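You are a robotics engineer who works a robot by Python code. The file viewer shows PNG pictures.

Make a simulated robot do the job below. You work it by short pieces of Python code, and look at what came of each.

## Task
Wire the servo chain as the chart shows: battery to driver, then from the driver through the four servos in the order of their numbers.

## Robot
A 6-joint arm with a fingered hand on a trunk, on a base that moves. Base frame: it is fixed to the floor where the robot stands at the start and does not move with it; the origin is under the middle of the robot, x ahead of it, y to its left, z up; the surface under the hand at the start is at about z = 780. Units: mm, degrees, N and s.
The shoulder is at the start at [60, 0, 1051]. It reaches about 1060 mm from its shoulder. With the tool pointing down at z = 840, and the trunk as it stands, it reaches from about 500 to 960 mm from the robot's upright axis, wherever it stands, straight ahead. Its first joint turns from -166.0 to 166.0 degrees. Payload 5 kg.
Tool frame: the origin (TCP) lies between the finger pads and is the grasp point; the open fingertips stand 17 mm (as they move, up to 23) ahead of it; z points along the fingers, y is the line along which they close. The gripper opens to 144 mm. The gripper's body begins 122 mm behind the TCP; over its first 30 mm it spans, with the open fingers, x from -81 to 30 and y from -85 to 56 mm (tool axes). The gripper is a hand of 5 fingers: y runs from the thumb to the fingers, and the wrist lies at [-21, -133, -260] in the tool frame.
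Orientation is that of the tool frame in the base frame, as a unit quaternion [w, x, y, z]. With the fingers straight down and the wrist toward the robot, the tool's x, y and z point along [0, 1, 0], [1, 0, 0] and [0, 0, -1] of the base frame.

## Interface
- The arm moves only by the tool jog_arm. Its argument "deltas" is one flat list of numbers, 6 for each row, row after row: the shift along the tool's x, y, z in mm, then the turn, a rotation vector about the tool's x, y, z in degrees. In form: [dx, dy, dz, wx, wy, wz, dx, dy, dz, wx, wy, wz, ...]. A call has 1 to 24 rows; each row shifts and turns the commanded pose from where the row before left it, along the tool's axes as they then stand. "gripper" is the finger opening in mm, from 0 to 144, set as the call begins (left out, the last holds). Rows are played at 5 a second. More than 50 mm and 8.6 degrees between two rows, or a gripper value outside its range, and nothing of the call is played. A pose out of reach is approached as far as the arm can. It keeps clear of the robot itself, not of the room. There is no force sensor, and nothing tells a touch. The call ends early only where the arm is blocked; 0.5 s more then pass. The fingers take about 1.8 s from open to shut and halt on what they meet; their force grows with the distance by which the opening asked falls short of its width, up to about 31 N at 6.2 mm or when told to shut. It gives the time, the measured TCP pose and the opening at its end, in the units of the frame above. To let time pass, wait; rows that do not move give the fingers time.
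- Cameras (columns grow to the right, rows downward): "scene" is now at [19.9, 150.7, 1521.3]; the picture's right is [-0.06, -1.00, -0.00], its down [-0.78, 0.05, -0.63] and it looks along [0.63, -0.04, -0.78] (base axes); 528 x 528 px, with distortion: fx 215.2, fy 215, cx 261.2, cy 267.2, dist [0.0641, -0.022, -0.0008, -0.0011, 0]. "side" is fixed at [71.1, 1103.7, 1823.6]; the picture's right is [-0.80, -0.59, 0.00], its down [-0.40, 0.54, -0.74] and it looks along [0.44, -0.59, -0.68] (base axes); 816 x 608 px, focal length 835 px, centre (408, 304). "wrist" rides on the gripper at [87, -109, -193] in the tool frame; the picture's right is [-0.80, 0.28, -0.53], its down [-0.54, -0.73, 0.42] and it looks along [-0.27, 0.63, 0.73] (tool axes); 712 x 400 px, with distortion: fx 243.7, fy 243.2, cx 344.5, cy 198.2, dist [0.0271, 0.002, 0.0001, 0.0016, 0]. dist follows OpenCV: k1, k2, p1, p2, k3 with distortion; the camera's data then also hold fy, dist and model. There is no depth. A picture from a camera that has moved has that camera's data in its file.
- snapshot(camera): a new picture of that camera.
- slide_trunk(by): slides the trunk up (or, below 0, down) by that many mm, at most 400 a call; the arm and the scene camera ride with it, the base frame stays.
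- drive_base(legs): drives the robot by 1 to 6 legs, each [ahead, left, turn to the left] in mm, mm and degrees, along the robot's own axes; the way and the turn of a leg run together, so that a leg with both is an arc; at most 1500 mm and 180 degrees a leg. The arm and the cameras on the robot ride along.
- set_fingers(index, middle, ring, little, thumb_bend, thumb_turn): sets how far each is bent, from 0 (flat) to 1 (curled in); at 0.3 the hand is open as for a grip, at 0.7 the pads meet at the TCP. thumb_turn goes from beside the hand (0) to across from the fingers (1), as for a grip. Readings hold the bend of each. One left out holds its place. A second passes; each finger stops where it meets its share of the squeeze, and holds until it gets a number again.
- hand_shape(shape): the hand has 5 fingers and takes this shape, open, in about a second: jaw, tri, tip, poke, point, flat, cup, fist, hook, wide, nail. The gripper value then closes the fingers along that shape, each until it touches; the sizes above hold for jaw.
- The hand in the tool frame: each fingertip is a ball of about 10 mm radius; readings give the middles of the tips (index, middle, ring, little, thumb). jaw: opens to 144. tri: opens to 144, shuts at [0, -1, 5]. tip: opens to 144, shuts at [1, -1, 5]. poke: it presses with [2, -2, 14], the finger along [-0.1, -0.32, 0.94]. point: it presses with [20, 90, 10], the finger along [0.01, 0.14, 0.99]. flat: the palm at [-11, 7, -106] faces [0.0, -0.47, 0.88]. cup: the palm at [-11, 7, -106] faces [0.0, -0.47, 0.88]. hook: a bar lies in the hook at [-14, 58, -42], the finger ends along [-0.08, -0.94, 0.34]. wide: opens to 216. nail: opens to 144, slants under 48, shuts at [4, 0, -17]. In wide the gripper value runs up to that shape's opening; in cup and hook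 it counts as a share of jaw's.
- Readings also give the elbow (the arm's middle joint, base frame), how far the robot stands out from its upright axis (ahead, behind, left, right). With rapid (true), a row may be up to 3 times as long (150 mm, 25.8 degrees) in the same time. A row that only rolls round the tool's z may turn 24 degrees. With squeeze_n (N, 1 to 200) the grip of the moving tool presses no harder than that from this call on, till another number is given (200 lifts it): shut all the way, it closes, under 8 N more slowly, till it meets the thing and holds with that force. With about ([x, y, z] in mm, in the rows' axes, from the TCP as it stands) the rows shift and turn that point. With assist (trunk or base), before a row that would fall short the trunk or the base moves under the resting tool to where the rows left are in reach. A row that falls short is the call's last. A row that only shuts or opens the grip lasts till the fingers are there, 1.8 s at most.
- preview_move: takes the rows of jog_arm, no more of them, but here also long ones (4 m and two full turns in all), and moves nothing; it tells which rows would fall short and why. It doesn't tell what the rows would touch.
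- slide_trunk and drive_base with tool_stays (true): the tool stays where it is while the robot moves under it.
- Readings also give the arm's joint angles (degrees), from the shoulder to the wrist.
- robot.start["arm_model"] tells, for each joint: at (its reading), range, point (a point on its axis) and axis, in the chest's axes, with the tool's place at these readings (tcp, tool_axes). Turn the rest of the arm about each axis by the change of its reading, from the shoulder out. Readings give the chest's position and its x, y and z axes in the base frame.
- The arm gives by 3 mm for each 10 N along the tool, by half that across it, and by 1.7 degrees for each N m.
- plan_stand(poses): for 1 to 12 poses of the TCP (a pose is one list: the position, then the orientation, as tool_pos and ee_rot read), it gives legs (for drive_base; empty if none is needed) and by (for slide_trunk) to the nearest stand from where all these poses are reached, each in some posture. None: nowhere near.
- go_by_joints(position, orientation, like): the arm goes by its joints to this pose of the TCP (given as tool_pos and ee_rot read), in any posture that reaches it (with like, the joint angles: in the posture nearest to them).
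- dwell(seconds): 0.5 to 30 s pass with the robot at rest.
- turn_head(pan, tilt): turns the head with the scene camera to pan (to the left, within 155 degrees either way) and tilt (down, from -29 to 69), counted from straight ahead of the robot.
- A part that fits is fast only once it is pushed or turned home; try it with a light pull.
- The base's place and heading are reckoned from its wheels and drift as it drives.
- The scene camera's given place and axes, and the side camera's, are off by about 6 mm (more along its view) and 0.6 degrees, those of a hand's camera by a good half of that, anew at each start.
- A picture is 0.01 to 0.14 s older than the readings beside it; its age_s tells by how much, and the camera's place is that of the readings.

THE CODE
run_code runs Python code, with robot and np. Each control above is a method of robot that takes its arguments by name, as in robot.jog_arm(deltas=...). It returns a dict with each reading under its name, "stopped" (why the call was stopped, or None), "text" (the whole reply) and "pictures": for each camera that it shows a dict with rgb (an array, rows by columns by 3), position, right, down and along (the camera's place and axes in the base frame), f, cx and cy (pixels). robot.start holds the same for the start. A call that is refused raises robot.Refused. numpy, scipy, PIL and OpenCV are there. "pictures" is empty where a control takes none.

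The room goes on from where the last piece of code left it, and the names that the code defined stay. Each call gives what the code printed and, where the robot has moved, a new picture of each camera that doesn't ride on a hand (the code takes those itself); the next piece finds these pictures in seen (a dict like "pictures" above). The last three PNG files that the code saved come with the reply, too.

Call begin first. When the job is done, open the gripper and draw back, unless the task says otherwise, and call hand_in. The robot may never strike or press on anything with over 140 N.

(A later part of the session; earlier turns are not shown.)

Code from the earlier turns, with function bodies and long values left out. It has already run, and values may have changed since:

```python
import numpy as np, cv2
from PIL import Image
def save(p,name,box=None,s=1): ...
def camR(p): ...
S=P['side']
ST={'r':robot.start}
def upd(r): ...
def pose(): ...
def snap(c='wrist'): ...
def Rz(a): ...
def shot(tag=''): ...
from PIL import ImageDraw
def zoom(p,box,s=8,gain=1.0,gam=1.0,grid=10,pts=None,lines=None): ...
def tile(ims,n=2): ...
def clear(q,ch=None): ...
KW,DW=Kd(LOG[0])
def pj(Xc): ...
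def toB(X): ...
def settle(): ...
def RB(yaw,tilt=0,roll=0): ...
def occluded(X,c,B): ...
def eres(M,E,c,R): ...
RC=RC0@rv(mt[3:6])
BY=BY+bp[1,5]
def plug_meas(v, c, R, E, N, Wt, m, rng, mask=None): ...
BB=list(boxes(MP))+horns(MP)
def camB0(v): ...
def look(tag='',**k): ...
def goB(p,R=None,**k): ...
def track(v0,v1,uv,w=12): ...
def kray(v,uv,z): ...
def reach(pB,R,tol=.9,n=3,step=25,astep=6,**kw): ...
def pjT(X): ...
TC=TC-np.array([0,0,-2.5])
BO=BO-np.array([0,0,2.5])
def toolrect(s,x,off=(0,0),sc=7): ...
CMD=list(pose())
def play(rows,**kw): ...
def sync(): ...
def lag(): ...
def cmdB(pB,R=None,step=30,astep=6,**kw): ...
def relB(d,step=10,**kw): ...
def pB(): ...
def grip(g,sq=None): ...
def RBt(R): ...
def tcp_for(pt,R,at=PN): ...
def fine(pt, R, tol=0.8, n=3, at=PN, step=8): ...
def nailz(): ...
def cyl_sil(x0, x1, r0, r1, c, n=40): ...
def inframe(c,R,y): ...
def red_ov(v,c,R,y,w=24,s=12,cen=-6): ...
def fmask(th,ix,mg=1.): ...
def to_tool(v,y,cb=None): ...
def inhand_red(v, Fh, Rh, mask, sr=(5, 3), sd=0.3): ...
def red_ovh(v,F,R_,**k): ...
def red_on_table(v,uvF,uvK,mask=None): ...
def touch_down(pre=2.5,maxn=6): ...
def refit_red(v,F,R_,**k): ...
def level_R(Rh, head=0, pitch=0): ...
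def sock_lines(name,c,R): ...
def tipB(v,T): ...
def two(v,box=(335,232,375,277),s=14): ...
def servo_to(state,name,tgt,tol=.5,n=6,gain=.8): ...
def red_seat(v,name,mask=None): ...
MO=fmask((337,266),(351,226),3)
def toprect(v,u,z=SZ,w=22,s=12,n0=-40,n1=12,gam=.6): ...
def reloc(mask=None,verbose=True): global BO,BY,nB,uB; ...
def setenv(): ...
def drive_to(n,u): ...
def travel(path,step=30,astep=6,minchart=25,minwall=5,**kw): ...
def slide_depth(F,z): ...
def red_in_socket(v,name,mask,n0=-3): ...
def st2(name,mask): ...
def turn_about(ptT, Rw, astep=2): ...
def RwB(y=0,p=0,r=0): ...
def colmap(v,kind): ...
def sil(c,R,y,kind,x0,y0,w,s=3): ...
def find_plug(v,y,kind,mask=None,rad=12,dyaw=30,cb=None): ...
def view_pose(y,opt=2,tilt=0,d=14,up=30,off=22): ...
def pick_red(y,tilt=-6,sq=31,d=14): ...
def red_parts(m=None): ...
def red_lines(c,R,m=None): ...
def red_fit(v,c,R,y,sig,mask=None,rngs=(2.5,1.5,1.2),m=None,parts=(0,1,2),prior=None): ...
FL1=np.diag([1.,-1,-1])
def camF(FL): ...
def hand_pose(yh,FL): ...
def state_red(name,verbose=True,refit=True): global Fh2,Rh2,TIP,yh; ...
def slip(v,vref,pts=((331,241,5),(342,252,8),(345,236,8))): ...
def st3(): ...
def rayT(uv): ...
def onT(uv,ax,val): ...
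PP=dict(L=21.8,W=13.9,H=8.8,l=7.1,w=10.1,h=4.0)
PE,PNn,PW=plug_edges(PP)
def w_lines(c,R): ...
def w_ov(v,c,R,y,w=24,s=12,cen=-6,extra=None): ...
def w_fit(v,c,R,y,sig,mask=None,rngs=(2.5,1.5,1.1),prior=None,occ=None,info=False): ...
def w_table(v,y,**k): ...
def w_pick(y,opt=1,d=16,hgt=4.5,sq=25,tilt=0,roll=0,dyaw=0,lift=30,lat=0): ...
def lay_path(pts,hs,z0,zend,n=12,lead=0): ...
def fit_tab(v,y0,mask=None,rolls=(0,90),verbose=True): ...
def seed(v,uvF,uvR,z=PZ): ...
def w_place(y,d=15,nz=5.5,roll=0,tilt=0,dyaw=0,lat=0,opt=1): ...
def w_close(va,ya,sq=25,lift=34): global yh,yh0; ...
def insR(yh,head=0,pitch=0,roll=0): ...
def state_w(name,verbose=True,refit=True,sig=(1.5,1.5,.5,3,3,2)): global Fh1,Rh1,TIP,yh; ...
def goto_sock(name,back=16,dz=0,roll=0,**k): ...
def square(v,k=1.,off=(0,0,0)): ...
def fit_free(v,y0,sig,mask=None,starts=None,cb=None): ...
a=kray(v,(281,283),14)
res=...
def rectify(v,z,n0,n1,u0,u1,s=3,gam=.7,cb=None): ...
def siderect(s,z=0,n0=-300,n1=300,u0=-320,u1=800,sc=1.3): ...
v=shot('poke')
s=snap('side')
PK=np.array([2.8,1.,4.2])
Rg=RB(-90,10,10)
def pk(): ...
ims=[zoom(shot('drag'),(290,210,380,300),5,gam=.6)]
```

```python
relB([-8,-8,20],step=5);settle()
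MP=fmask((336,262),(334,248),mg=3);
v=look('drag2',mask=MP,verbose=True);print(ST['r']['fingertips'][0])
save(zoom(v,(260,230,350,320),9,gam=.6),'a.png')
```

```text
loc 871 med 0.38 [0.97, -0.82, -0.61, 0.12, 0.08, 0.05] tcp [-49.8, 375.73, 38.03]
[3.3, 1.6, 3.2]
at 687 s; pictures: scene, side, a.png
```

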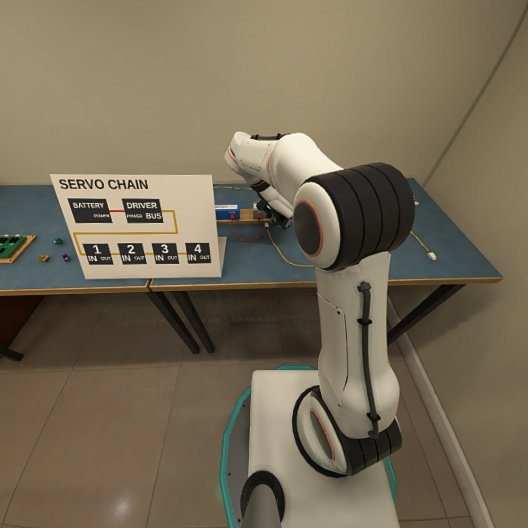

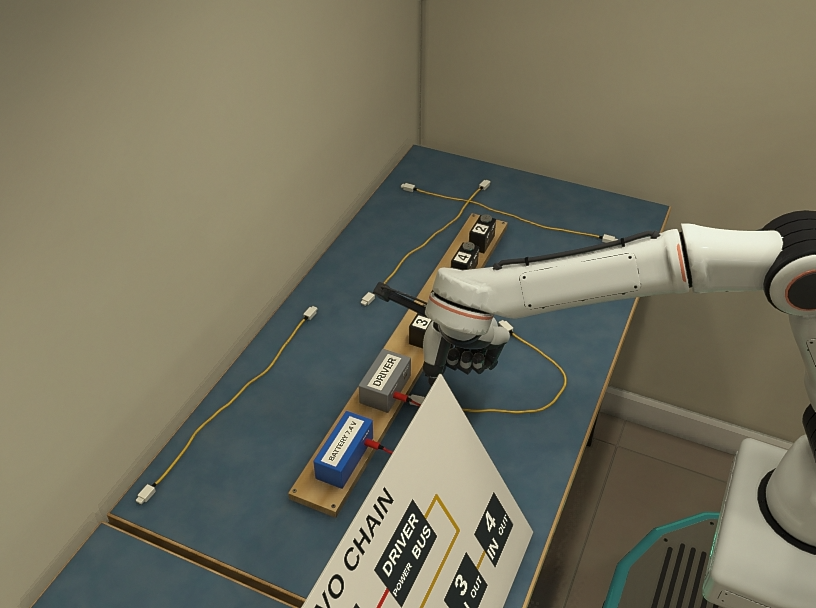

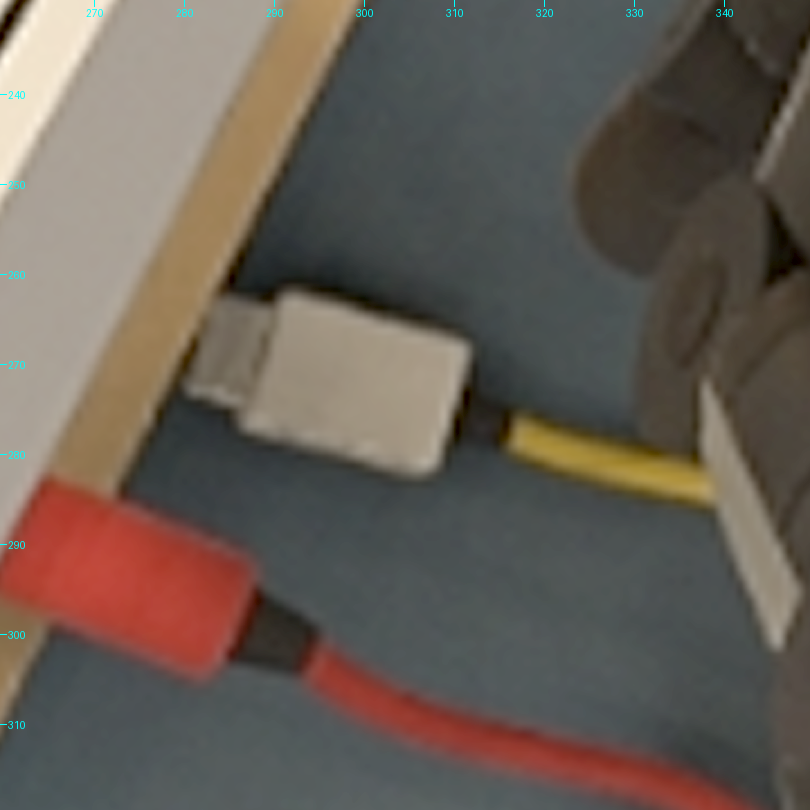

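```python
sd=seed(v,(288,270),(310,275),5);print(sd)
res=fit_free(v,[sd[0],sd[1],4,sd[3],0,0],[4,4,2,8,8,15],mask=MP,starts=[np.array([0,0,0,0,0,r_]) for r_ in(-30,-15,0,15)])
for r_ in res[:4]:print(r_)
y=fit_tab(v,sd,mask=MP,rolls=(0,))
save(tile([w_ov(v,*v['cb'],res[0][2]),w_ov(v,*camB0(v),y)]),'a.png')
```

```text
[np.float64(-17.643536595582468), np.float64(404.9694484839247), 5, np.float64(11.11416332684211)]
(np.int64(45), 74, array([-16.34, 404.61,   8.66,   9.93,  -6.61,  -7.15]))
(np.int64(45), 74, array([-16.34, 404.62,   8.63,   9.87,  -6.56,  -6.63]))
(np.int64(41), 74, array([-16.37, 404.91,   8.61,  10.13,  -6.41, -10.13]))
(np.int64(41), 75, array([-16.65, 404.65,   6.76,   9.92,  -4.86,  -9.58]))
 roll 0 inl 62 of 87 med 0.18 [-17.99 403.93   2.7    8.7   -0.03  -0.29]
at 687 s; pictures: a.png
```

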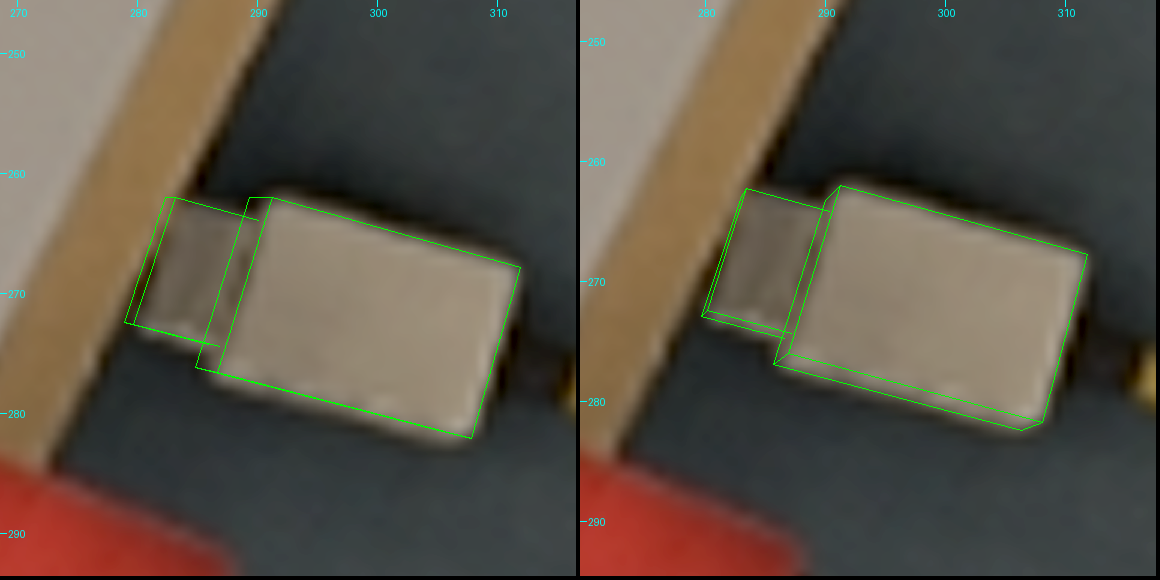

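```python
print(pj((PK-TC)@RC))
n_=cv2.undistortPoints(np.array([[[333.3,250.]]]),KW,DW)[0,0];d=RC@np.r_[n_,1];PK2=TC+d*(4.2-TC[2])/d[2];print(PK2)
PK=PK2
G=y[:3]-Rz(y[3])@[12,0,0]
travel([(tcp_for([G[0],G[1],28],Rg,PK),Rg)],step=8,astep=3,minchart=12)
print(fine([G[0],G[1],21],Rg,at=PK,tol=.7));ims=[zoom(shot('drag'),(290,210,380,300),5,gam=.6)]
for k in range(5):
    relB([0,0,-1.5],step=2);settle();print(pk(),lag())
    if toB(CMD[0]+CMD[1]@PK)[2]<15.2:break
ims.append(zoom(shot('drag'),(290,210,380,300),5,gam=.6))
relB([-12,-2,0],step=3);settle();ims.append(zoom(shot('drag'),(290,210,380,300),5,gam=.6));print(pk(),lag())
save(tile(ims,3),'a.png')
```

```text
[333.7  249.83]
[3.13 0.62 4.2 ]
at [-34.65 402.29  29.27] lag [-0.99  0.19 -2.38] q [-22.2  26.5  81.7 -56.4  90.5  96.5]
[-1.46  0.83 -0.28]
[-29.45 401.71  21.62] [-0.81 -0.95  0.13]
[-30.06 401.23  21.23] [-1.43 -1.43  1.23]
[-29.95 401.21  21.14] [-1.33 -1.45  2.63]
[-29.89 401.5   20.94] [-1.27 -1.15  3.93]
[-30.24 401.37  20.42] [-1.61 -1.28  4.93]
[-41.3  399.96  18.64] [-0.68 -0.68  3.13]
at 699 s; pictures: scene, side, a.png
```

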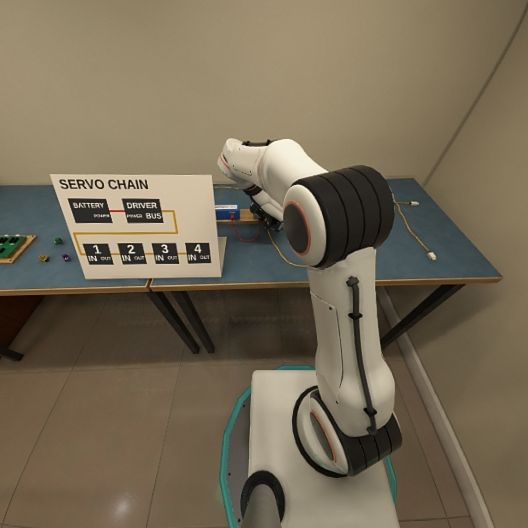

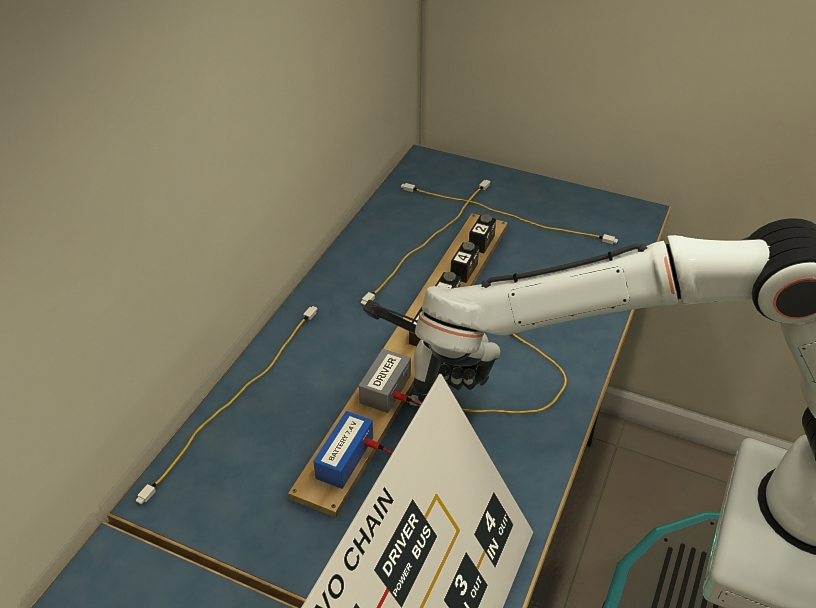

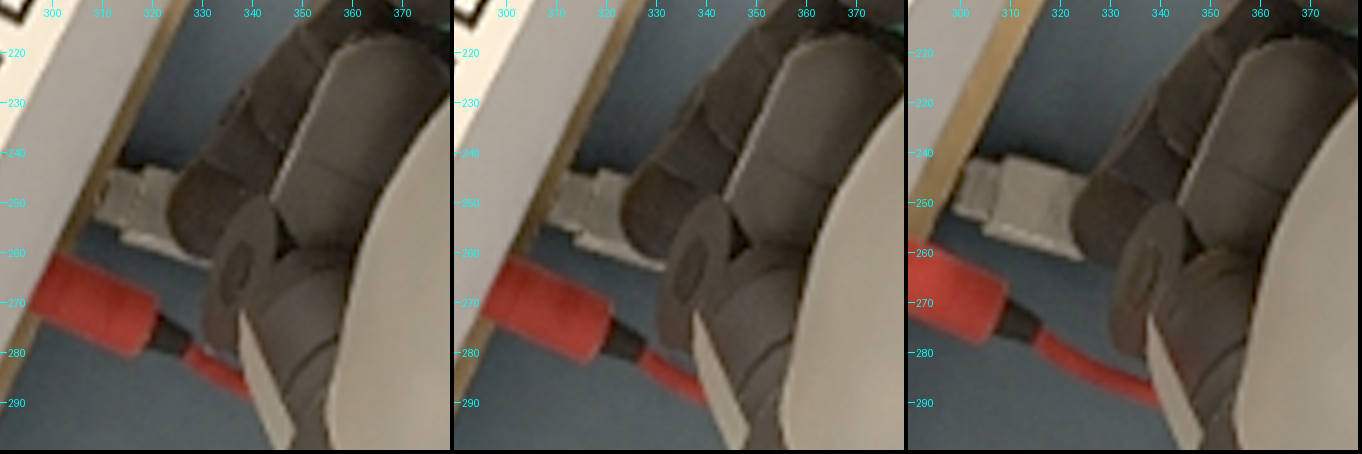

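```python
relB([0,0,12],step=4);settle()
travel([(tcp_for([-40,418,28],Rg,PK),Rg)],step=6,astep=3,minchart=5)
print(clear(np.array(ST['r']['joint angles'],float)))
print(fine([-38,419,14],Rg,at=PK,tol=1,n=3));ims=[zoom(shot('drag'),(290,200,380,290),5,gam=.6)]
for d in ([-2,-14,0],[-6,-20,0],[-8,-20,0]):
    relB(d,step=4);settle();ims.append(zoom(shot('drag'),(290,200,380,290),5,gam=.6));print(pk(),lag())
save(tile(ims),'a.png')
```

```text
at [-46.18 416.68  29.47] lag [-2.36 -1.31 -2.18] q [-23.7  25.8  82.4 -56.3  91.7  97.2]
{'chart': (12, 40), 'wallR': (608, 20), 'wallB': (256, 18)}
[ 1.52 -0.76 -1.48]
[-38.98 405.79  13.22] [-2.84  0.08 -0.89]
[-45.16 384.73  14.32] [-3.02 -0.98  0.21]
[-52.55 363.74  11.52] [-2.42 -1.96 -2.59]
at 711 s; pictures: scene, side, a.png
```

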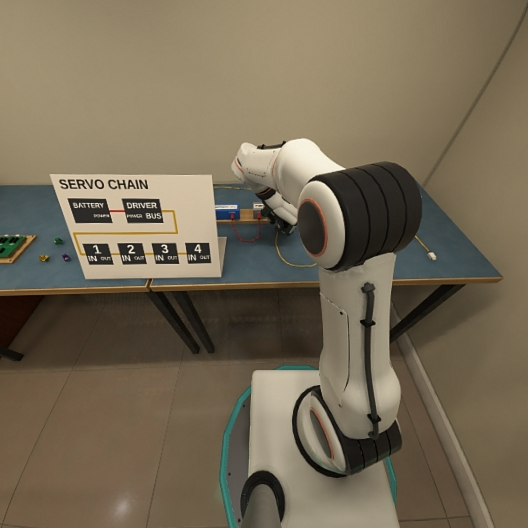

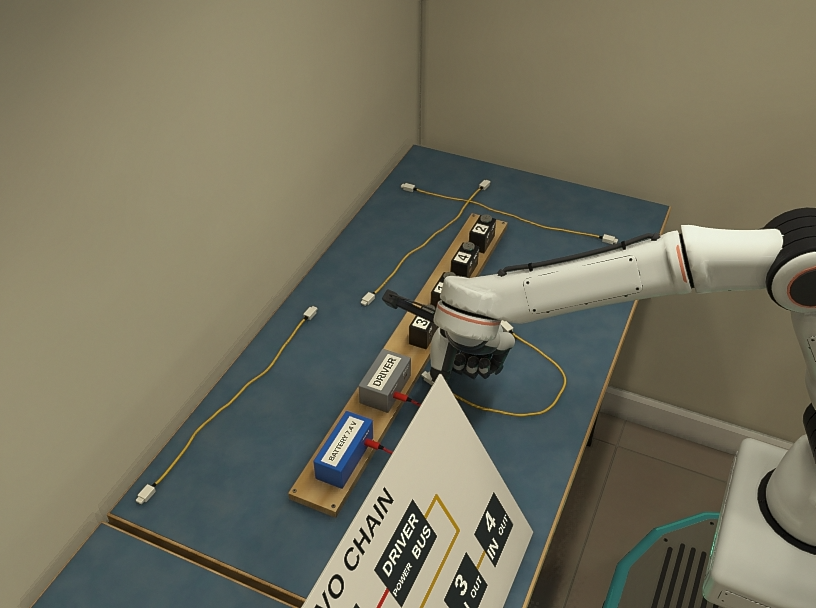

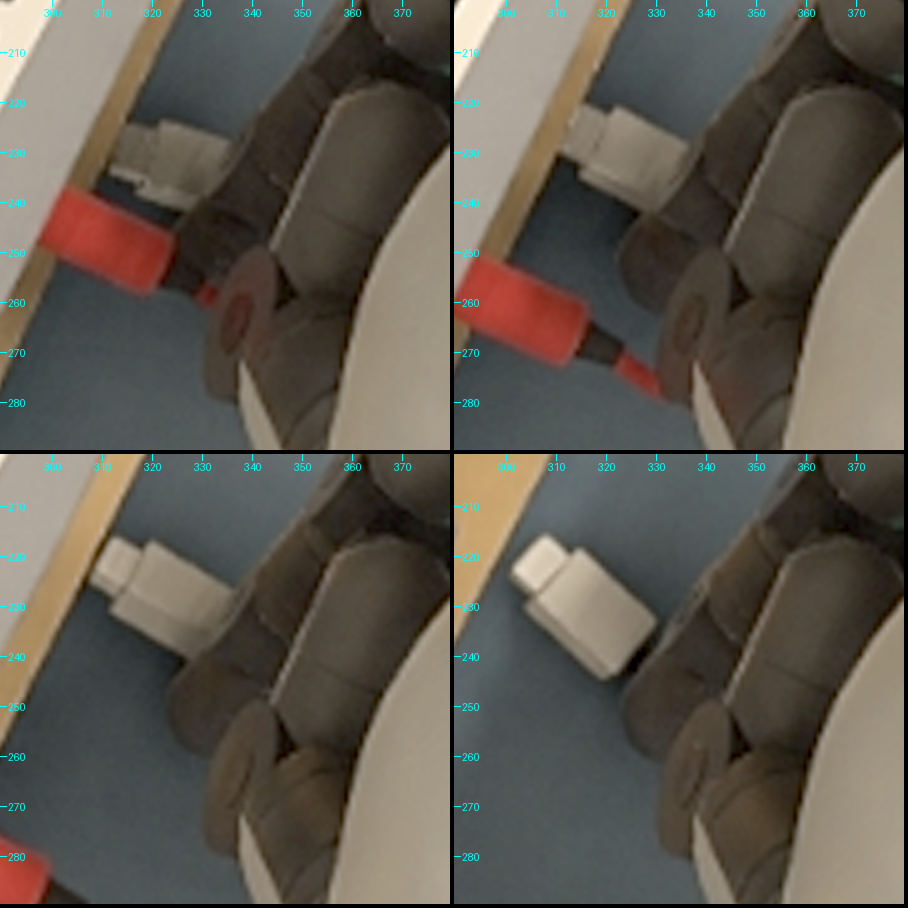

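```python
relB([-4,3,15],step=4)
travel([((-75,335,70),RB(-95))],step=10,astep=4)
upd(robot.hand_shape(shape='nail'));settle();grip(26)
travel([((-62,338,30),RB(-95))],step=10,astep=4)
v=look('again',mask=MO,verbose=True)
save(zoom(v,(250,200,350,300),8,gam=.6),'a.png')
```

```text
at [-75.81 334.27  67.27] lag [-0.81 -0.73 -2.73] q [-19.8  26.7  77.4 -70.5 112.3  80.3]
at [-63.64 337.79  30.17] lag [-1.64 -0.21  0.17] q [-19.8  30.3  77.4 -68.4 108.3  84.2]
loc 874 med 0.29 [0.67, -0.04, -0.36, 0.01, 0.06, 0.01] tcp [-63.17, 337.29, 29.19]
at 721 s; pictures: scene, side, a.png
```

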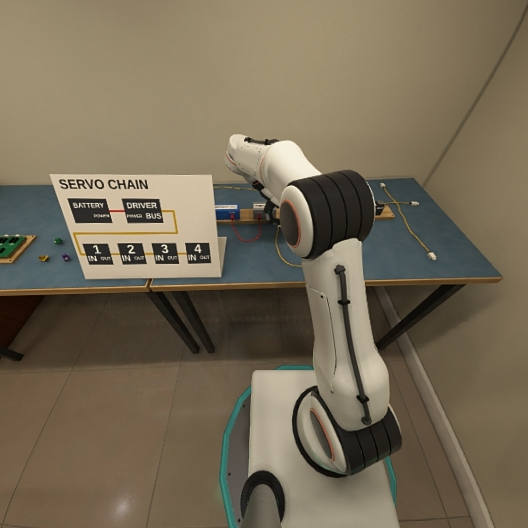

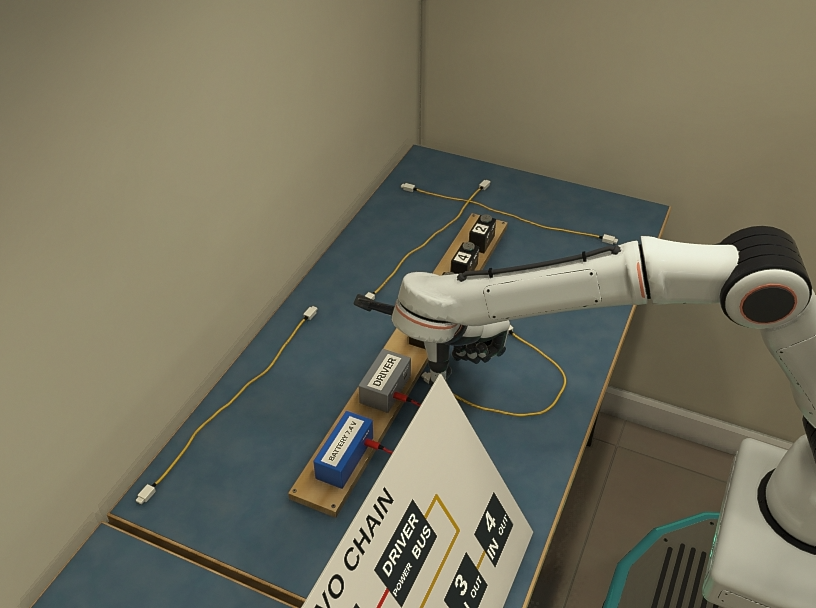

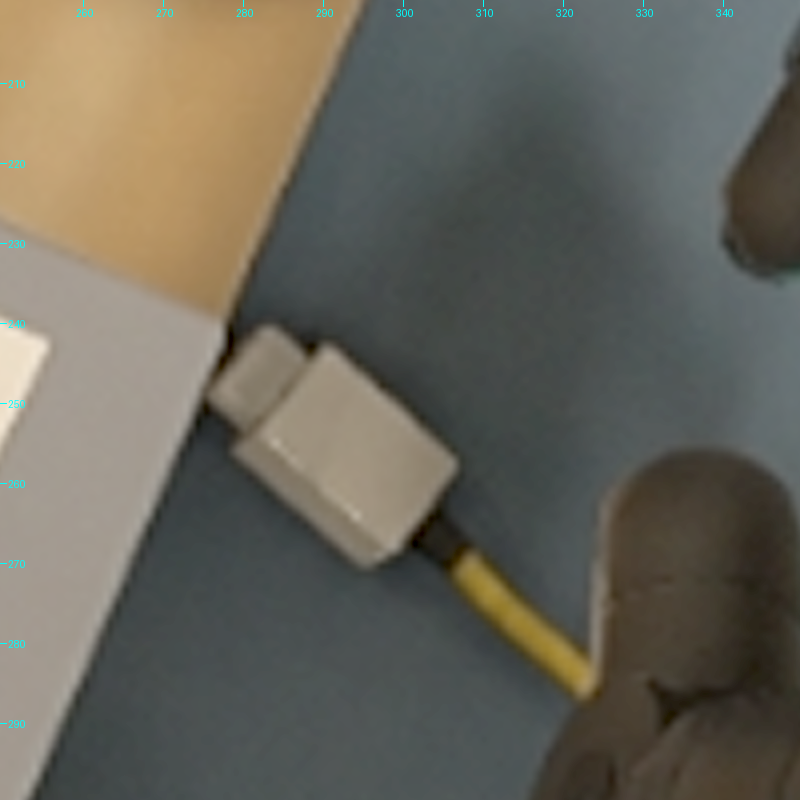

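```python
y=fit_tab(v,seed(v,(285,249),(301,264),3));print(y)
dy=-92-(y[3]-90)
va,ya=w_place(y,d=14.5,nz=3.5,roll=5,dyaw=dy)
ims=[w_ov(va,*camB0(va),ya)]
touch_down(pre=1.2,maxn=3)
va=shot('pick a');ya=w_fit(va,*camB0(va),ya,[2,2,.05,5,.5,.5],mask=MO,rngs=(2,1.3,1.1),info=True);F,Rp=to_tool(va,ya);print(ya,FL1.T@F)
ims.append(w_ov(va,*camB0(va),ya));save(tile(ims),'a.png');save(zoom(va,(240,180,400,360),5,gam=.6),'b.png')
```

```text
roll 0 inl 82 of 94 med 0.11 [-21.04 346.41   2.7  -17.86  -0.17  -0.22]
 roll 90 inl 32 of 59 med 0.30 [-20.34 345.73   5.14 -18.22  -0.21  88.29]
[-21.04 346.41   2.7  -17.86  -0.17  -0.22]
at [-40.89 350.5   14.17] lag [-2.36 -0.52  0.19] q [-18.3  32.7  74.6 -62.5 102.9  83. ]
  n 40 med 0.17 sd [0.12, 0.11, 0.05, 0.59, 0.49, 0.5]
nail [-33.59 349.38   4.08] plug [-22.22 346.06   2.7  -19.34  -0.12  -0.27] in tool [15.68 -2.05  5.02] axis [ 0.96 -0.29  0.03]
down [-31.73 350.     1.39] [1.88 0.6  1.3 ]
  n 41 med 0.07 sd [0.1, 0.14, 0.05, 0.67, 0.49, 0.49]
[-21.49 346.58   2.7  -18.71  -0.13  -0.19] [14.1  -1.82  7.28]
at 730 s; pictures: scene, side, a.png, b.png
```

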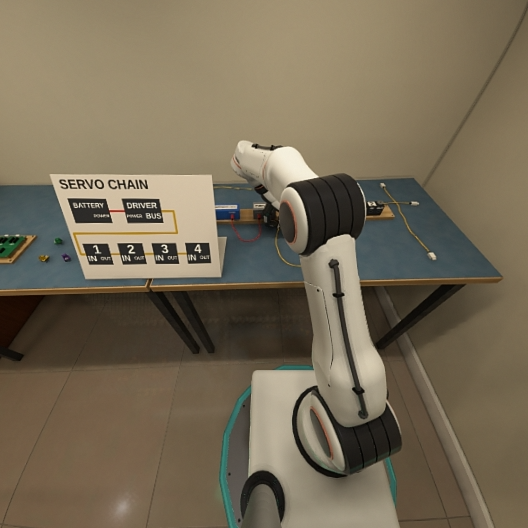

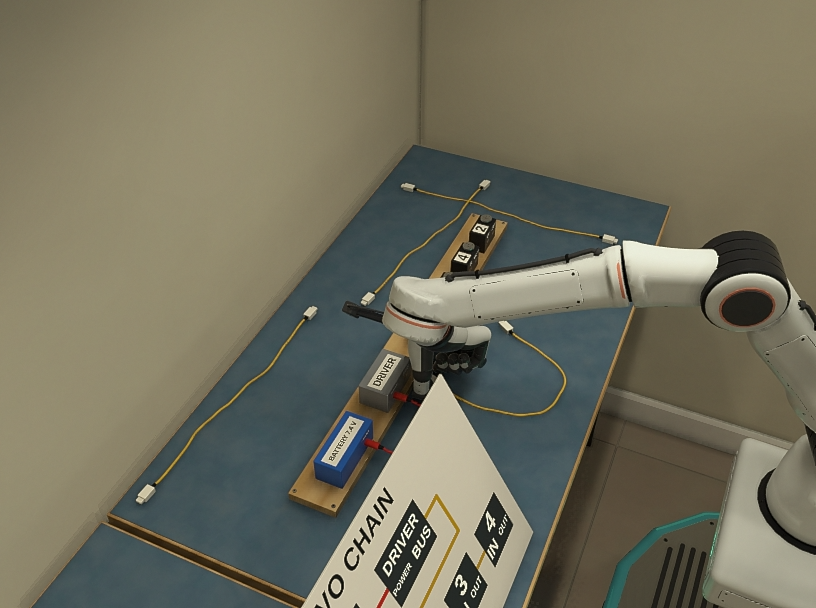

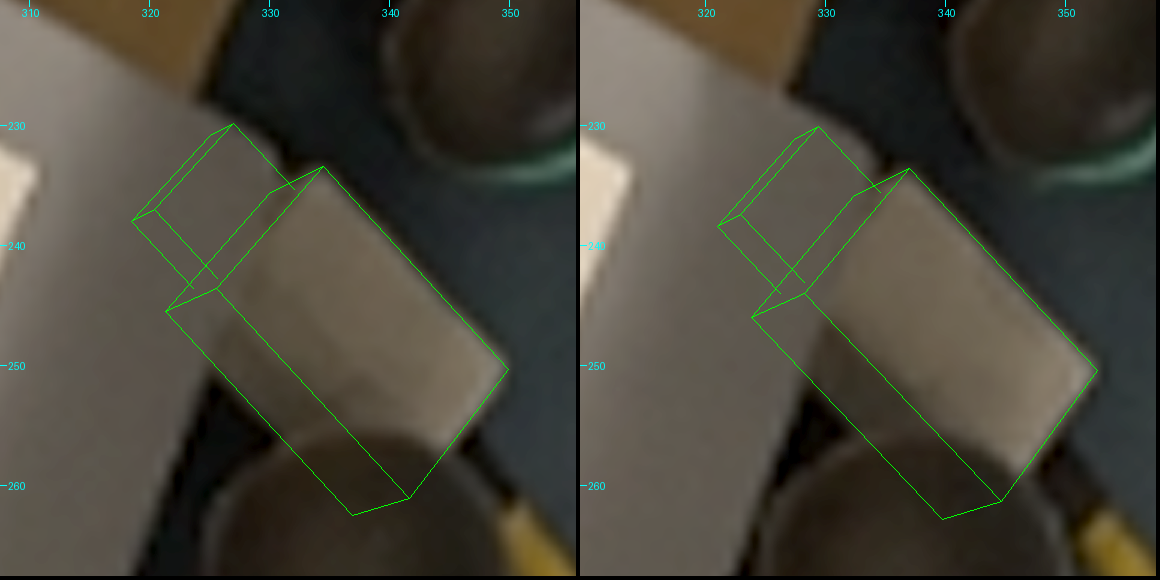

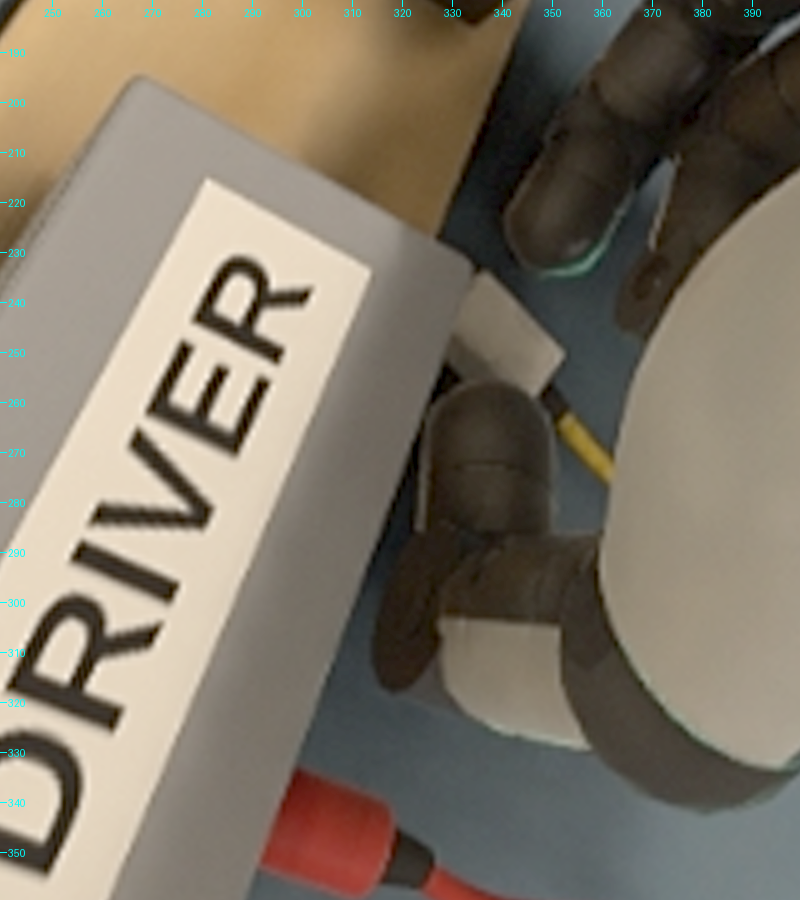

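```python
relB([-3.5,0.5,-0.8],step=2);settle();print(nailz(),lag())
va=shot('pick a');F,Rp=to_tool(va,np.r_[-21.2,346.5,2.7,-18.2,0,0]);print(FL1.T@F)
if FL1.T.dot(F)[0]<16.5:
    relB([FL1.T.dot(F)[0]-17.8,0,0],step=2);settle();va=shot('pick a');F,Rp=to_tool(va,np.r_[-21.2,346.5,2.7,-18.2,0,0]);print(FL1.T@F,nailz(),lag())
print('gap',grip(0,25),ST['r']['fingertips'][0],ST['r']['fingertips'][4],nailz());vb=shot('pick b')
relB([0,0,6],step=3);relB([-25,0,28],step=6);settle();vc=shot('pick c');print(ST['r']['finger_gap'],nailz())
save(tile([zoom(x,(305,215,365,275),8,gam=.6) for x in (va,vb,vc)],3),'a.png')
```

```text
[-35.64 350.89   2.1 ] [1.48 0.98 2.8 ]
[17.6  -2.77  7.16]
gap 6.7 [4.9, 10.0, -16.2] [2.2, -19.0, -18.1] [-35.92 351.34   0.88]
5.1 [-61.38 350.21  33.88]
at 737 s; pictures: scene, side, a.png
```

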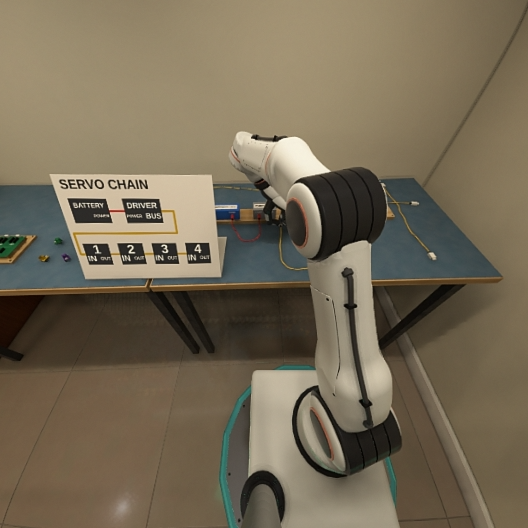

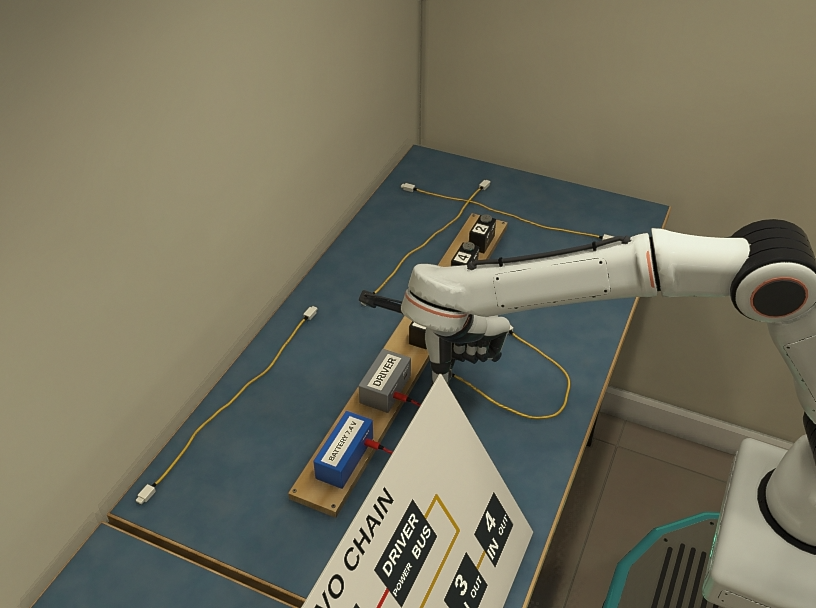

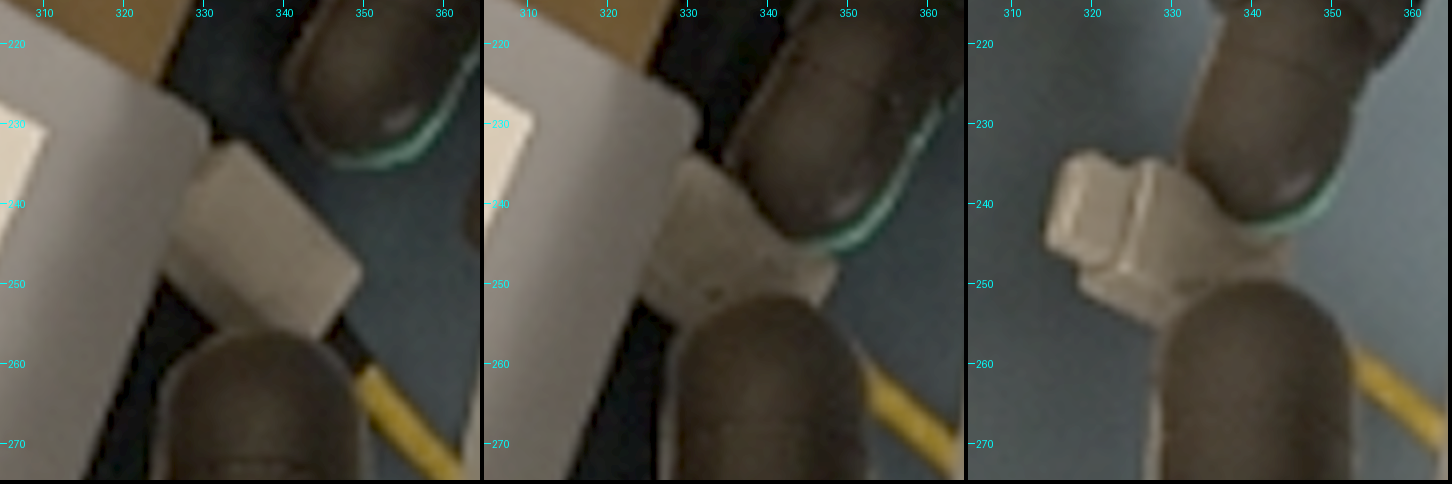

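```python
def fingers_px(v,th0=(340,261),ix0=(344,233)):
    # fit the two fingertip discs by darkness (for the mask)
    return th0,ix0
def hand_fit(v,y0,mask,sig=(3,3,1.5,8,12,10),starts=None,verbose=True):
    res=[]
    for s_ in starts or [(0,0,0)]:
        yy=w_fit(v,*camF(FL1),np.array(y0)+np.r_[0,0,0,s_],sig,mask=mask,rngs=(3,2,1.3,1.1),prior=y0)
        M=plug_meas(v,*inframe(*camF(FL1),yy),PE,PNn,PW,PP,1.1,mask=mask)
        if M is None:continue
        e=abs(eres(M,PE,*inframe(*camF(FL1),yy)));res.append((int((e<.3).sum()),len(e),yy))
    res.sort(key=lambda t:-t[0])
    if verbose:
        for r_ in res[:3]:print('  ',r_)
    return res[0][2]
mk3=fmask((340.3,261.5),(342,233.5))
ST3=[(a,b,c) for a in(-6,4) for b in(-15,0) for c in(-10,0,10)]
y1=hand_fit(vc,[18,1,8,0,-5,-3],mk3,starts=ST3)
upd(robot.dwell(seconds=4));vd=shot('creep');print(ST['r']['finger_gap'])
y2=hand_fit(vd,y1,mk3)
save(tile([w_ov(vc,*camF(FL1),y1),w_ov(vd,*camF(FL1),y2),zoom(vc,(305,215,365,275),9.6,gam=.6),zoom(vd,(305,215,365,275),9.6,gam=.6)]),'a.png')
```

```text
(26, 43, array([ 17.9 ,   1.49,   7.73,   6.18,  14.48, -12.63]))
   (26, 43, array([ 17.89,   1.49,   7.71,   6.22,  14.5 , -12.62]))
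   (26, 43, array([ 17.89,   1.49,   7.68,   6.36,  14.52, -13.11]))
4.1
   (17, 45, array([ 20.45,   1.61,   7.78,  -2.7 ,   9.3 , -22.77]))
at 741 s; pictures: scene, side, a.png
```

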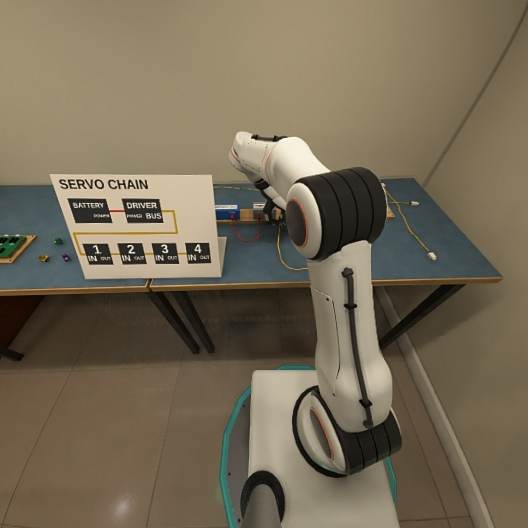

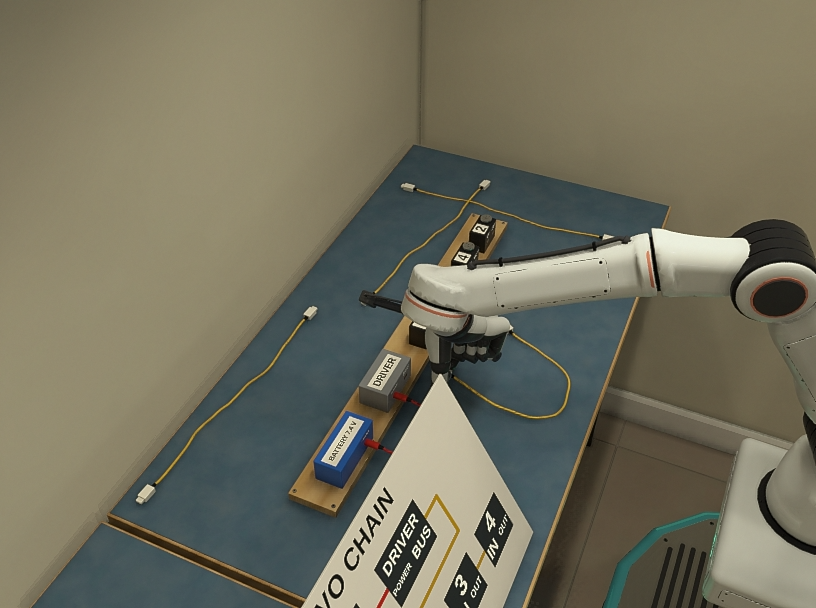

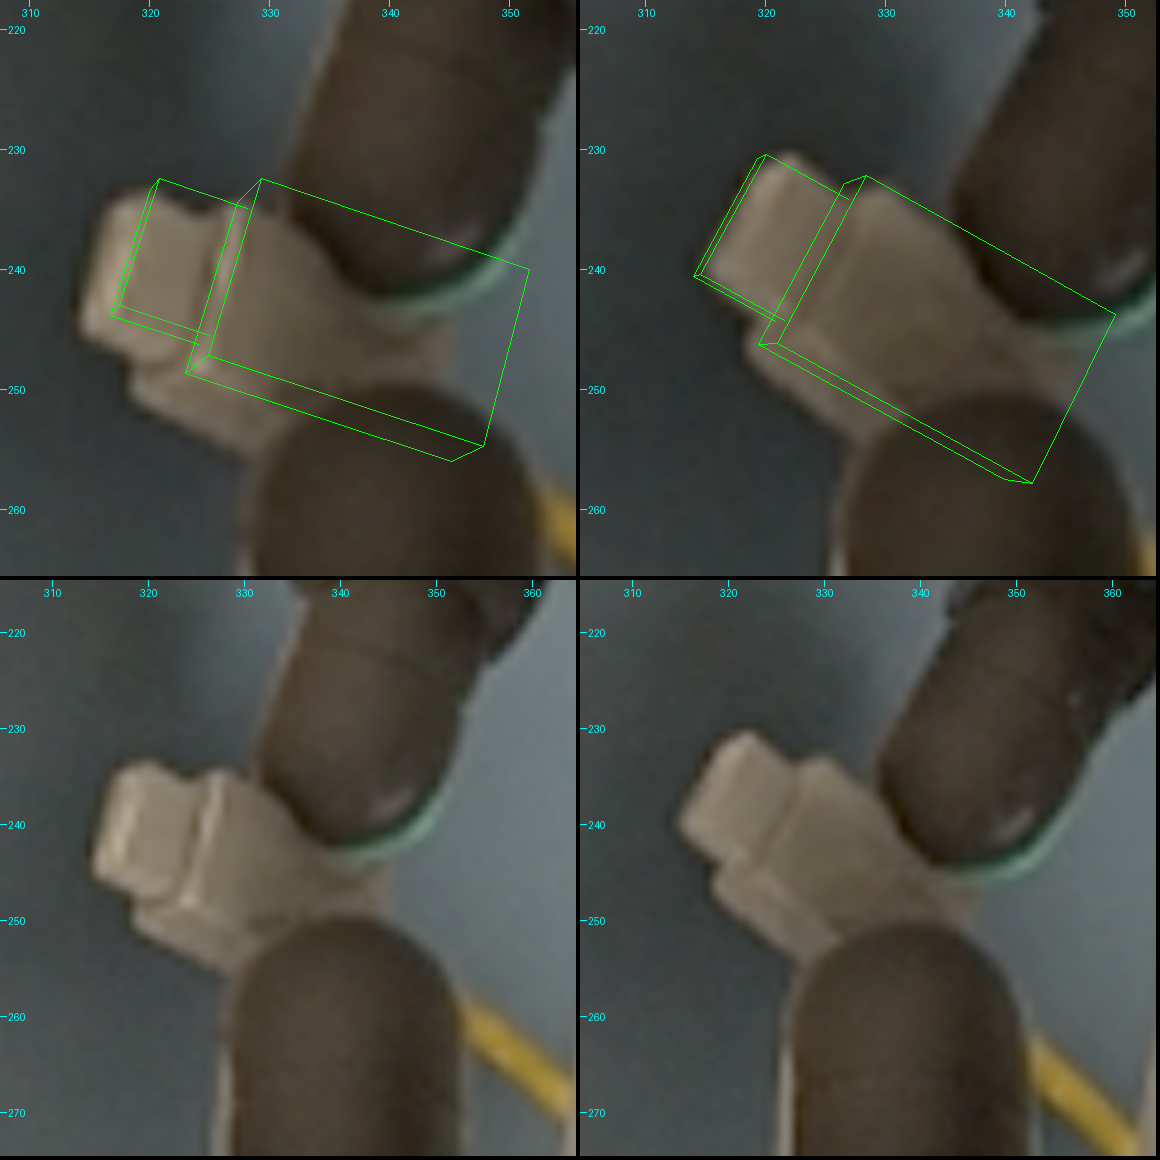

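```python
relB([-20,-5,-20],step=8,gripper=0,squeeze_n=8)
vs=[]
for k in range(8):
    settle();vs.append(shot('wob'));print(ST['r']['finger_gap'],ST['r']['fingertips'][0],ST['r']['fingertips'][4],ST['r']['bend'])
save(tile([zoom(x,(305,220,365,275),6,gam=.6) for x in vs],4),'a.png')
```

```text
4.9 [4.8, 10.9, -14.7] [4.4, -19.1, -17.8] [0.74, 1.0, 1.0, 1.0, 0.5, 1.0]
4.9 [4.8, 10.9, -14.7] [4.4, -19.1, -17.8] [0.74, 1.0, 1.0, 1.0, 0.5, 1.0]
4.9 [4.8, 10.9, -14.7] [4.4, -19.1, -17.8] [0.74, 1.0, 1.0, 1.0, 0.5, 1.0]
4.9 [4.8, 10.9, -14.7] [4.4, -19.1, -17.8] [0.74, 1.0, 1.0, 1.0, 0.5, 1.0]
4.9 [4.8, 10.9, -14.7] [4.4, -19.1, -17.8] [0.74, 1.0, 1.0, 1.0, 0.5, 1.0]
4.9 [4.8, 10.9, -14.7] [4.4, -19.1, -17.8] [0.74, 1.0, 1.0, 1.0, 0.5, 1.0]
5.1 [4.8, 10.9, -14.7] [3.7, -18.9, -17.8] [0.74, 1.0, 1.0, 1.0, 0.5, 1.0]
5.5 [4.8, 10.9, -14.7] [3.7, -18.9, -17.8] [0.74, 1.0, 1.0, 1.0, 0.5, 1.0]
at 746 s; pictures: scene, side, a.png
```

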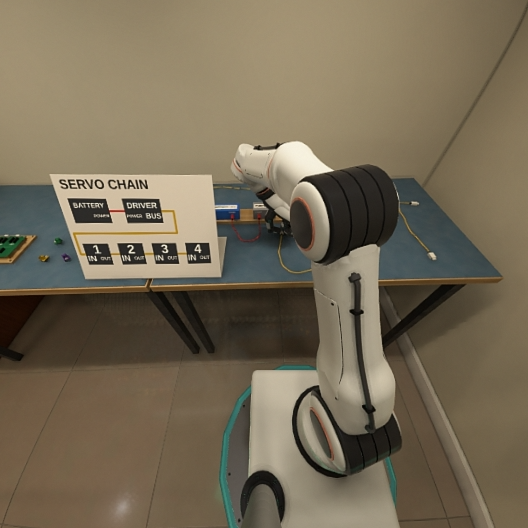

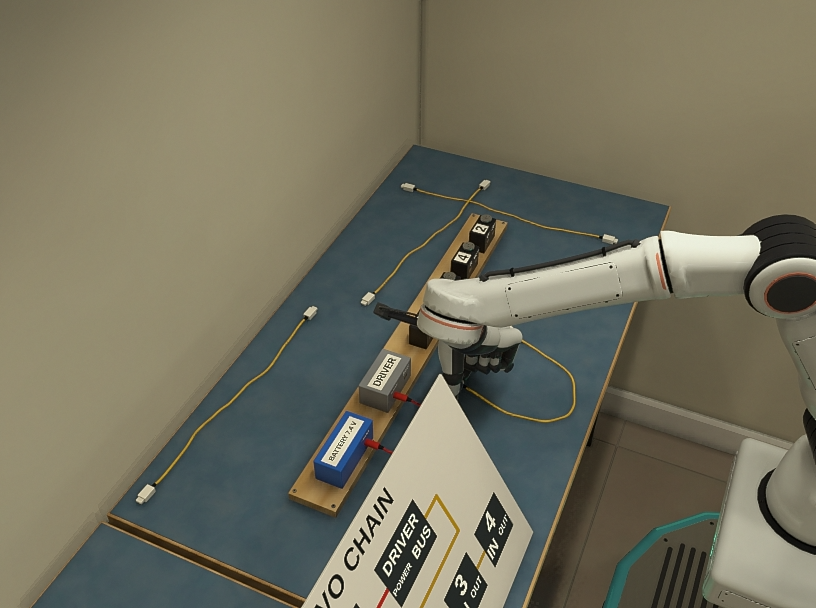

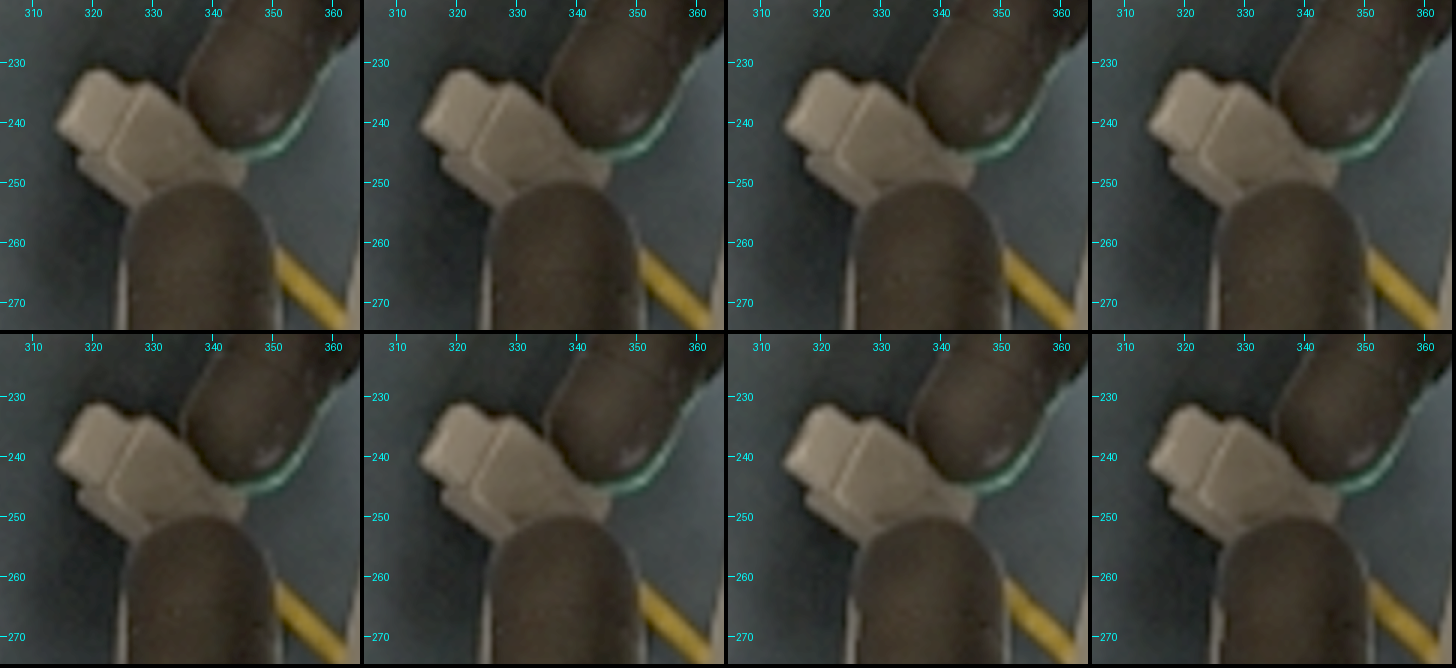

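```python
print(fine([-85,345,3],CMD[1],tol=1,n=2));grip(26);relB([-6,0,20],step=5);settle()
v=shot('pre');y=fit_tab(v,seed(v,(316,250),(333,262),3));print(y)
save(w_ov(v,*camB0(v),y,w=30),'a.png')
```

```text
[-0.27 -0.28  1.28]
 roll 0 inl 34 of 48 med 0.16 [-77.68 346.45   2.7  -16.09   0.04  -0.04]
 roll 90 inl 15 of 28 med 0.30 [-77.5  346.4    5.15 -12.41   0.02  89.15]
[-77.68 346.45   2.7  -16.09   0.04  -0.04]
at 752 s; pictures: scene, side, a.png
```

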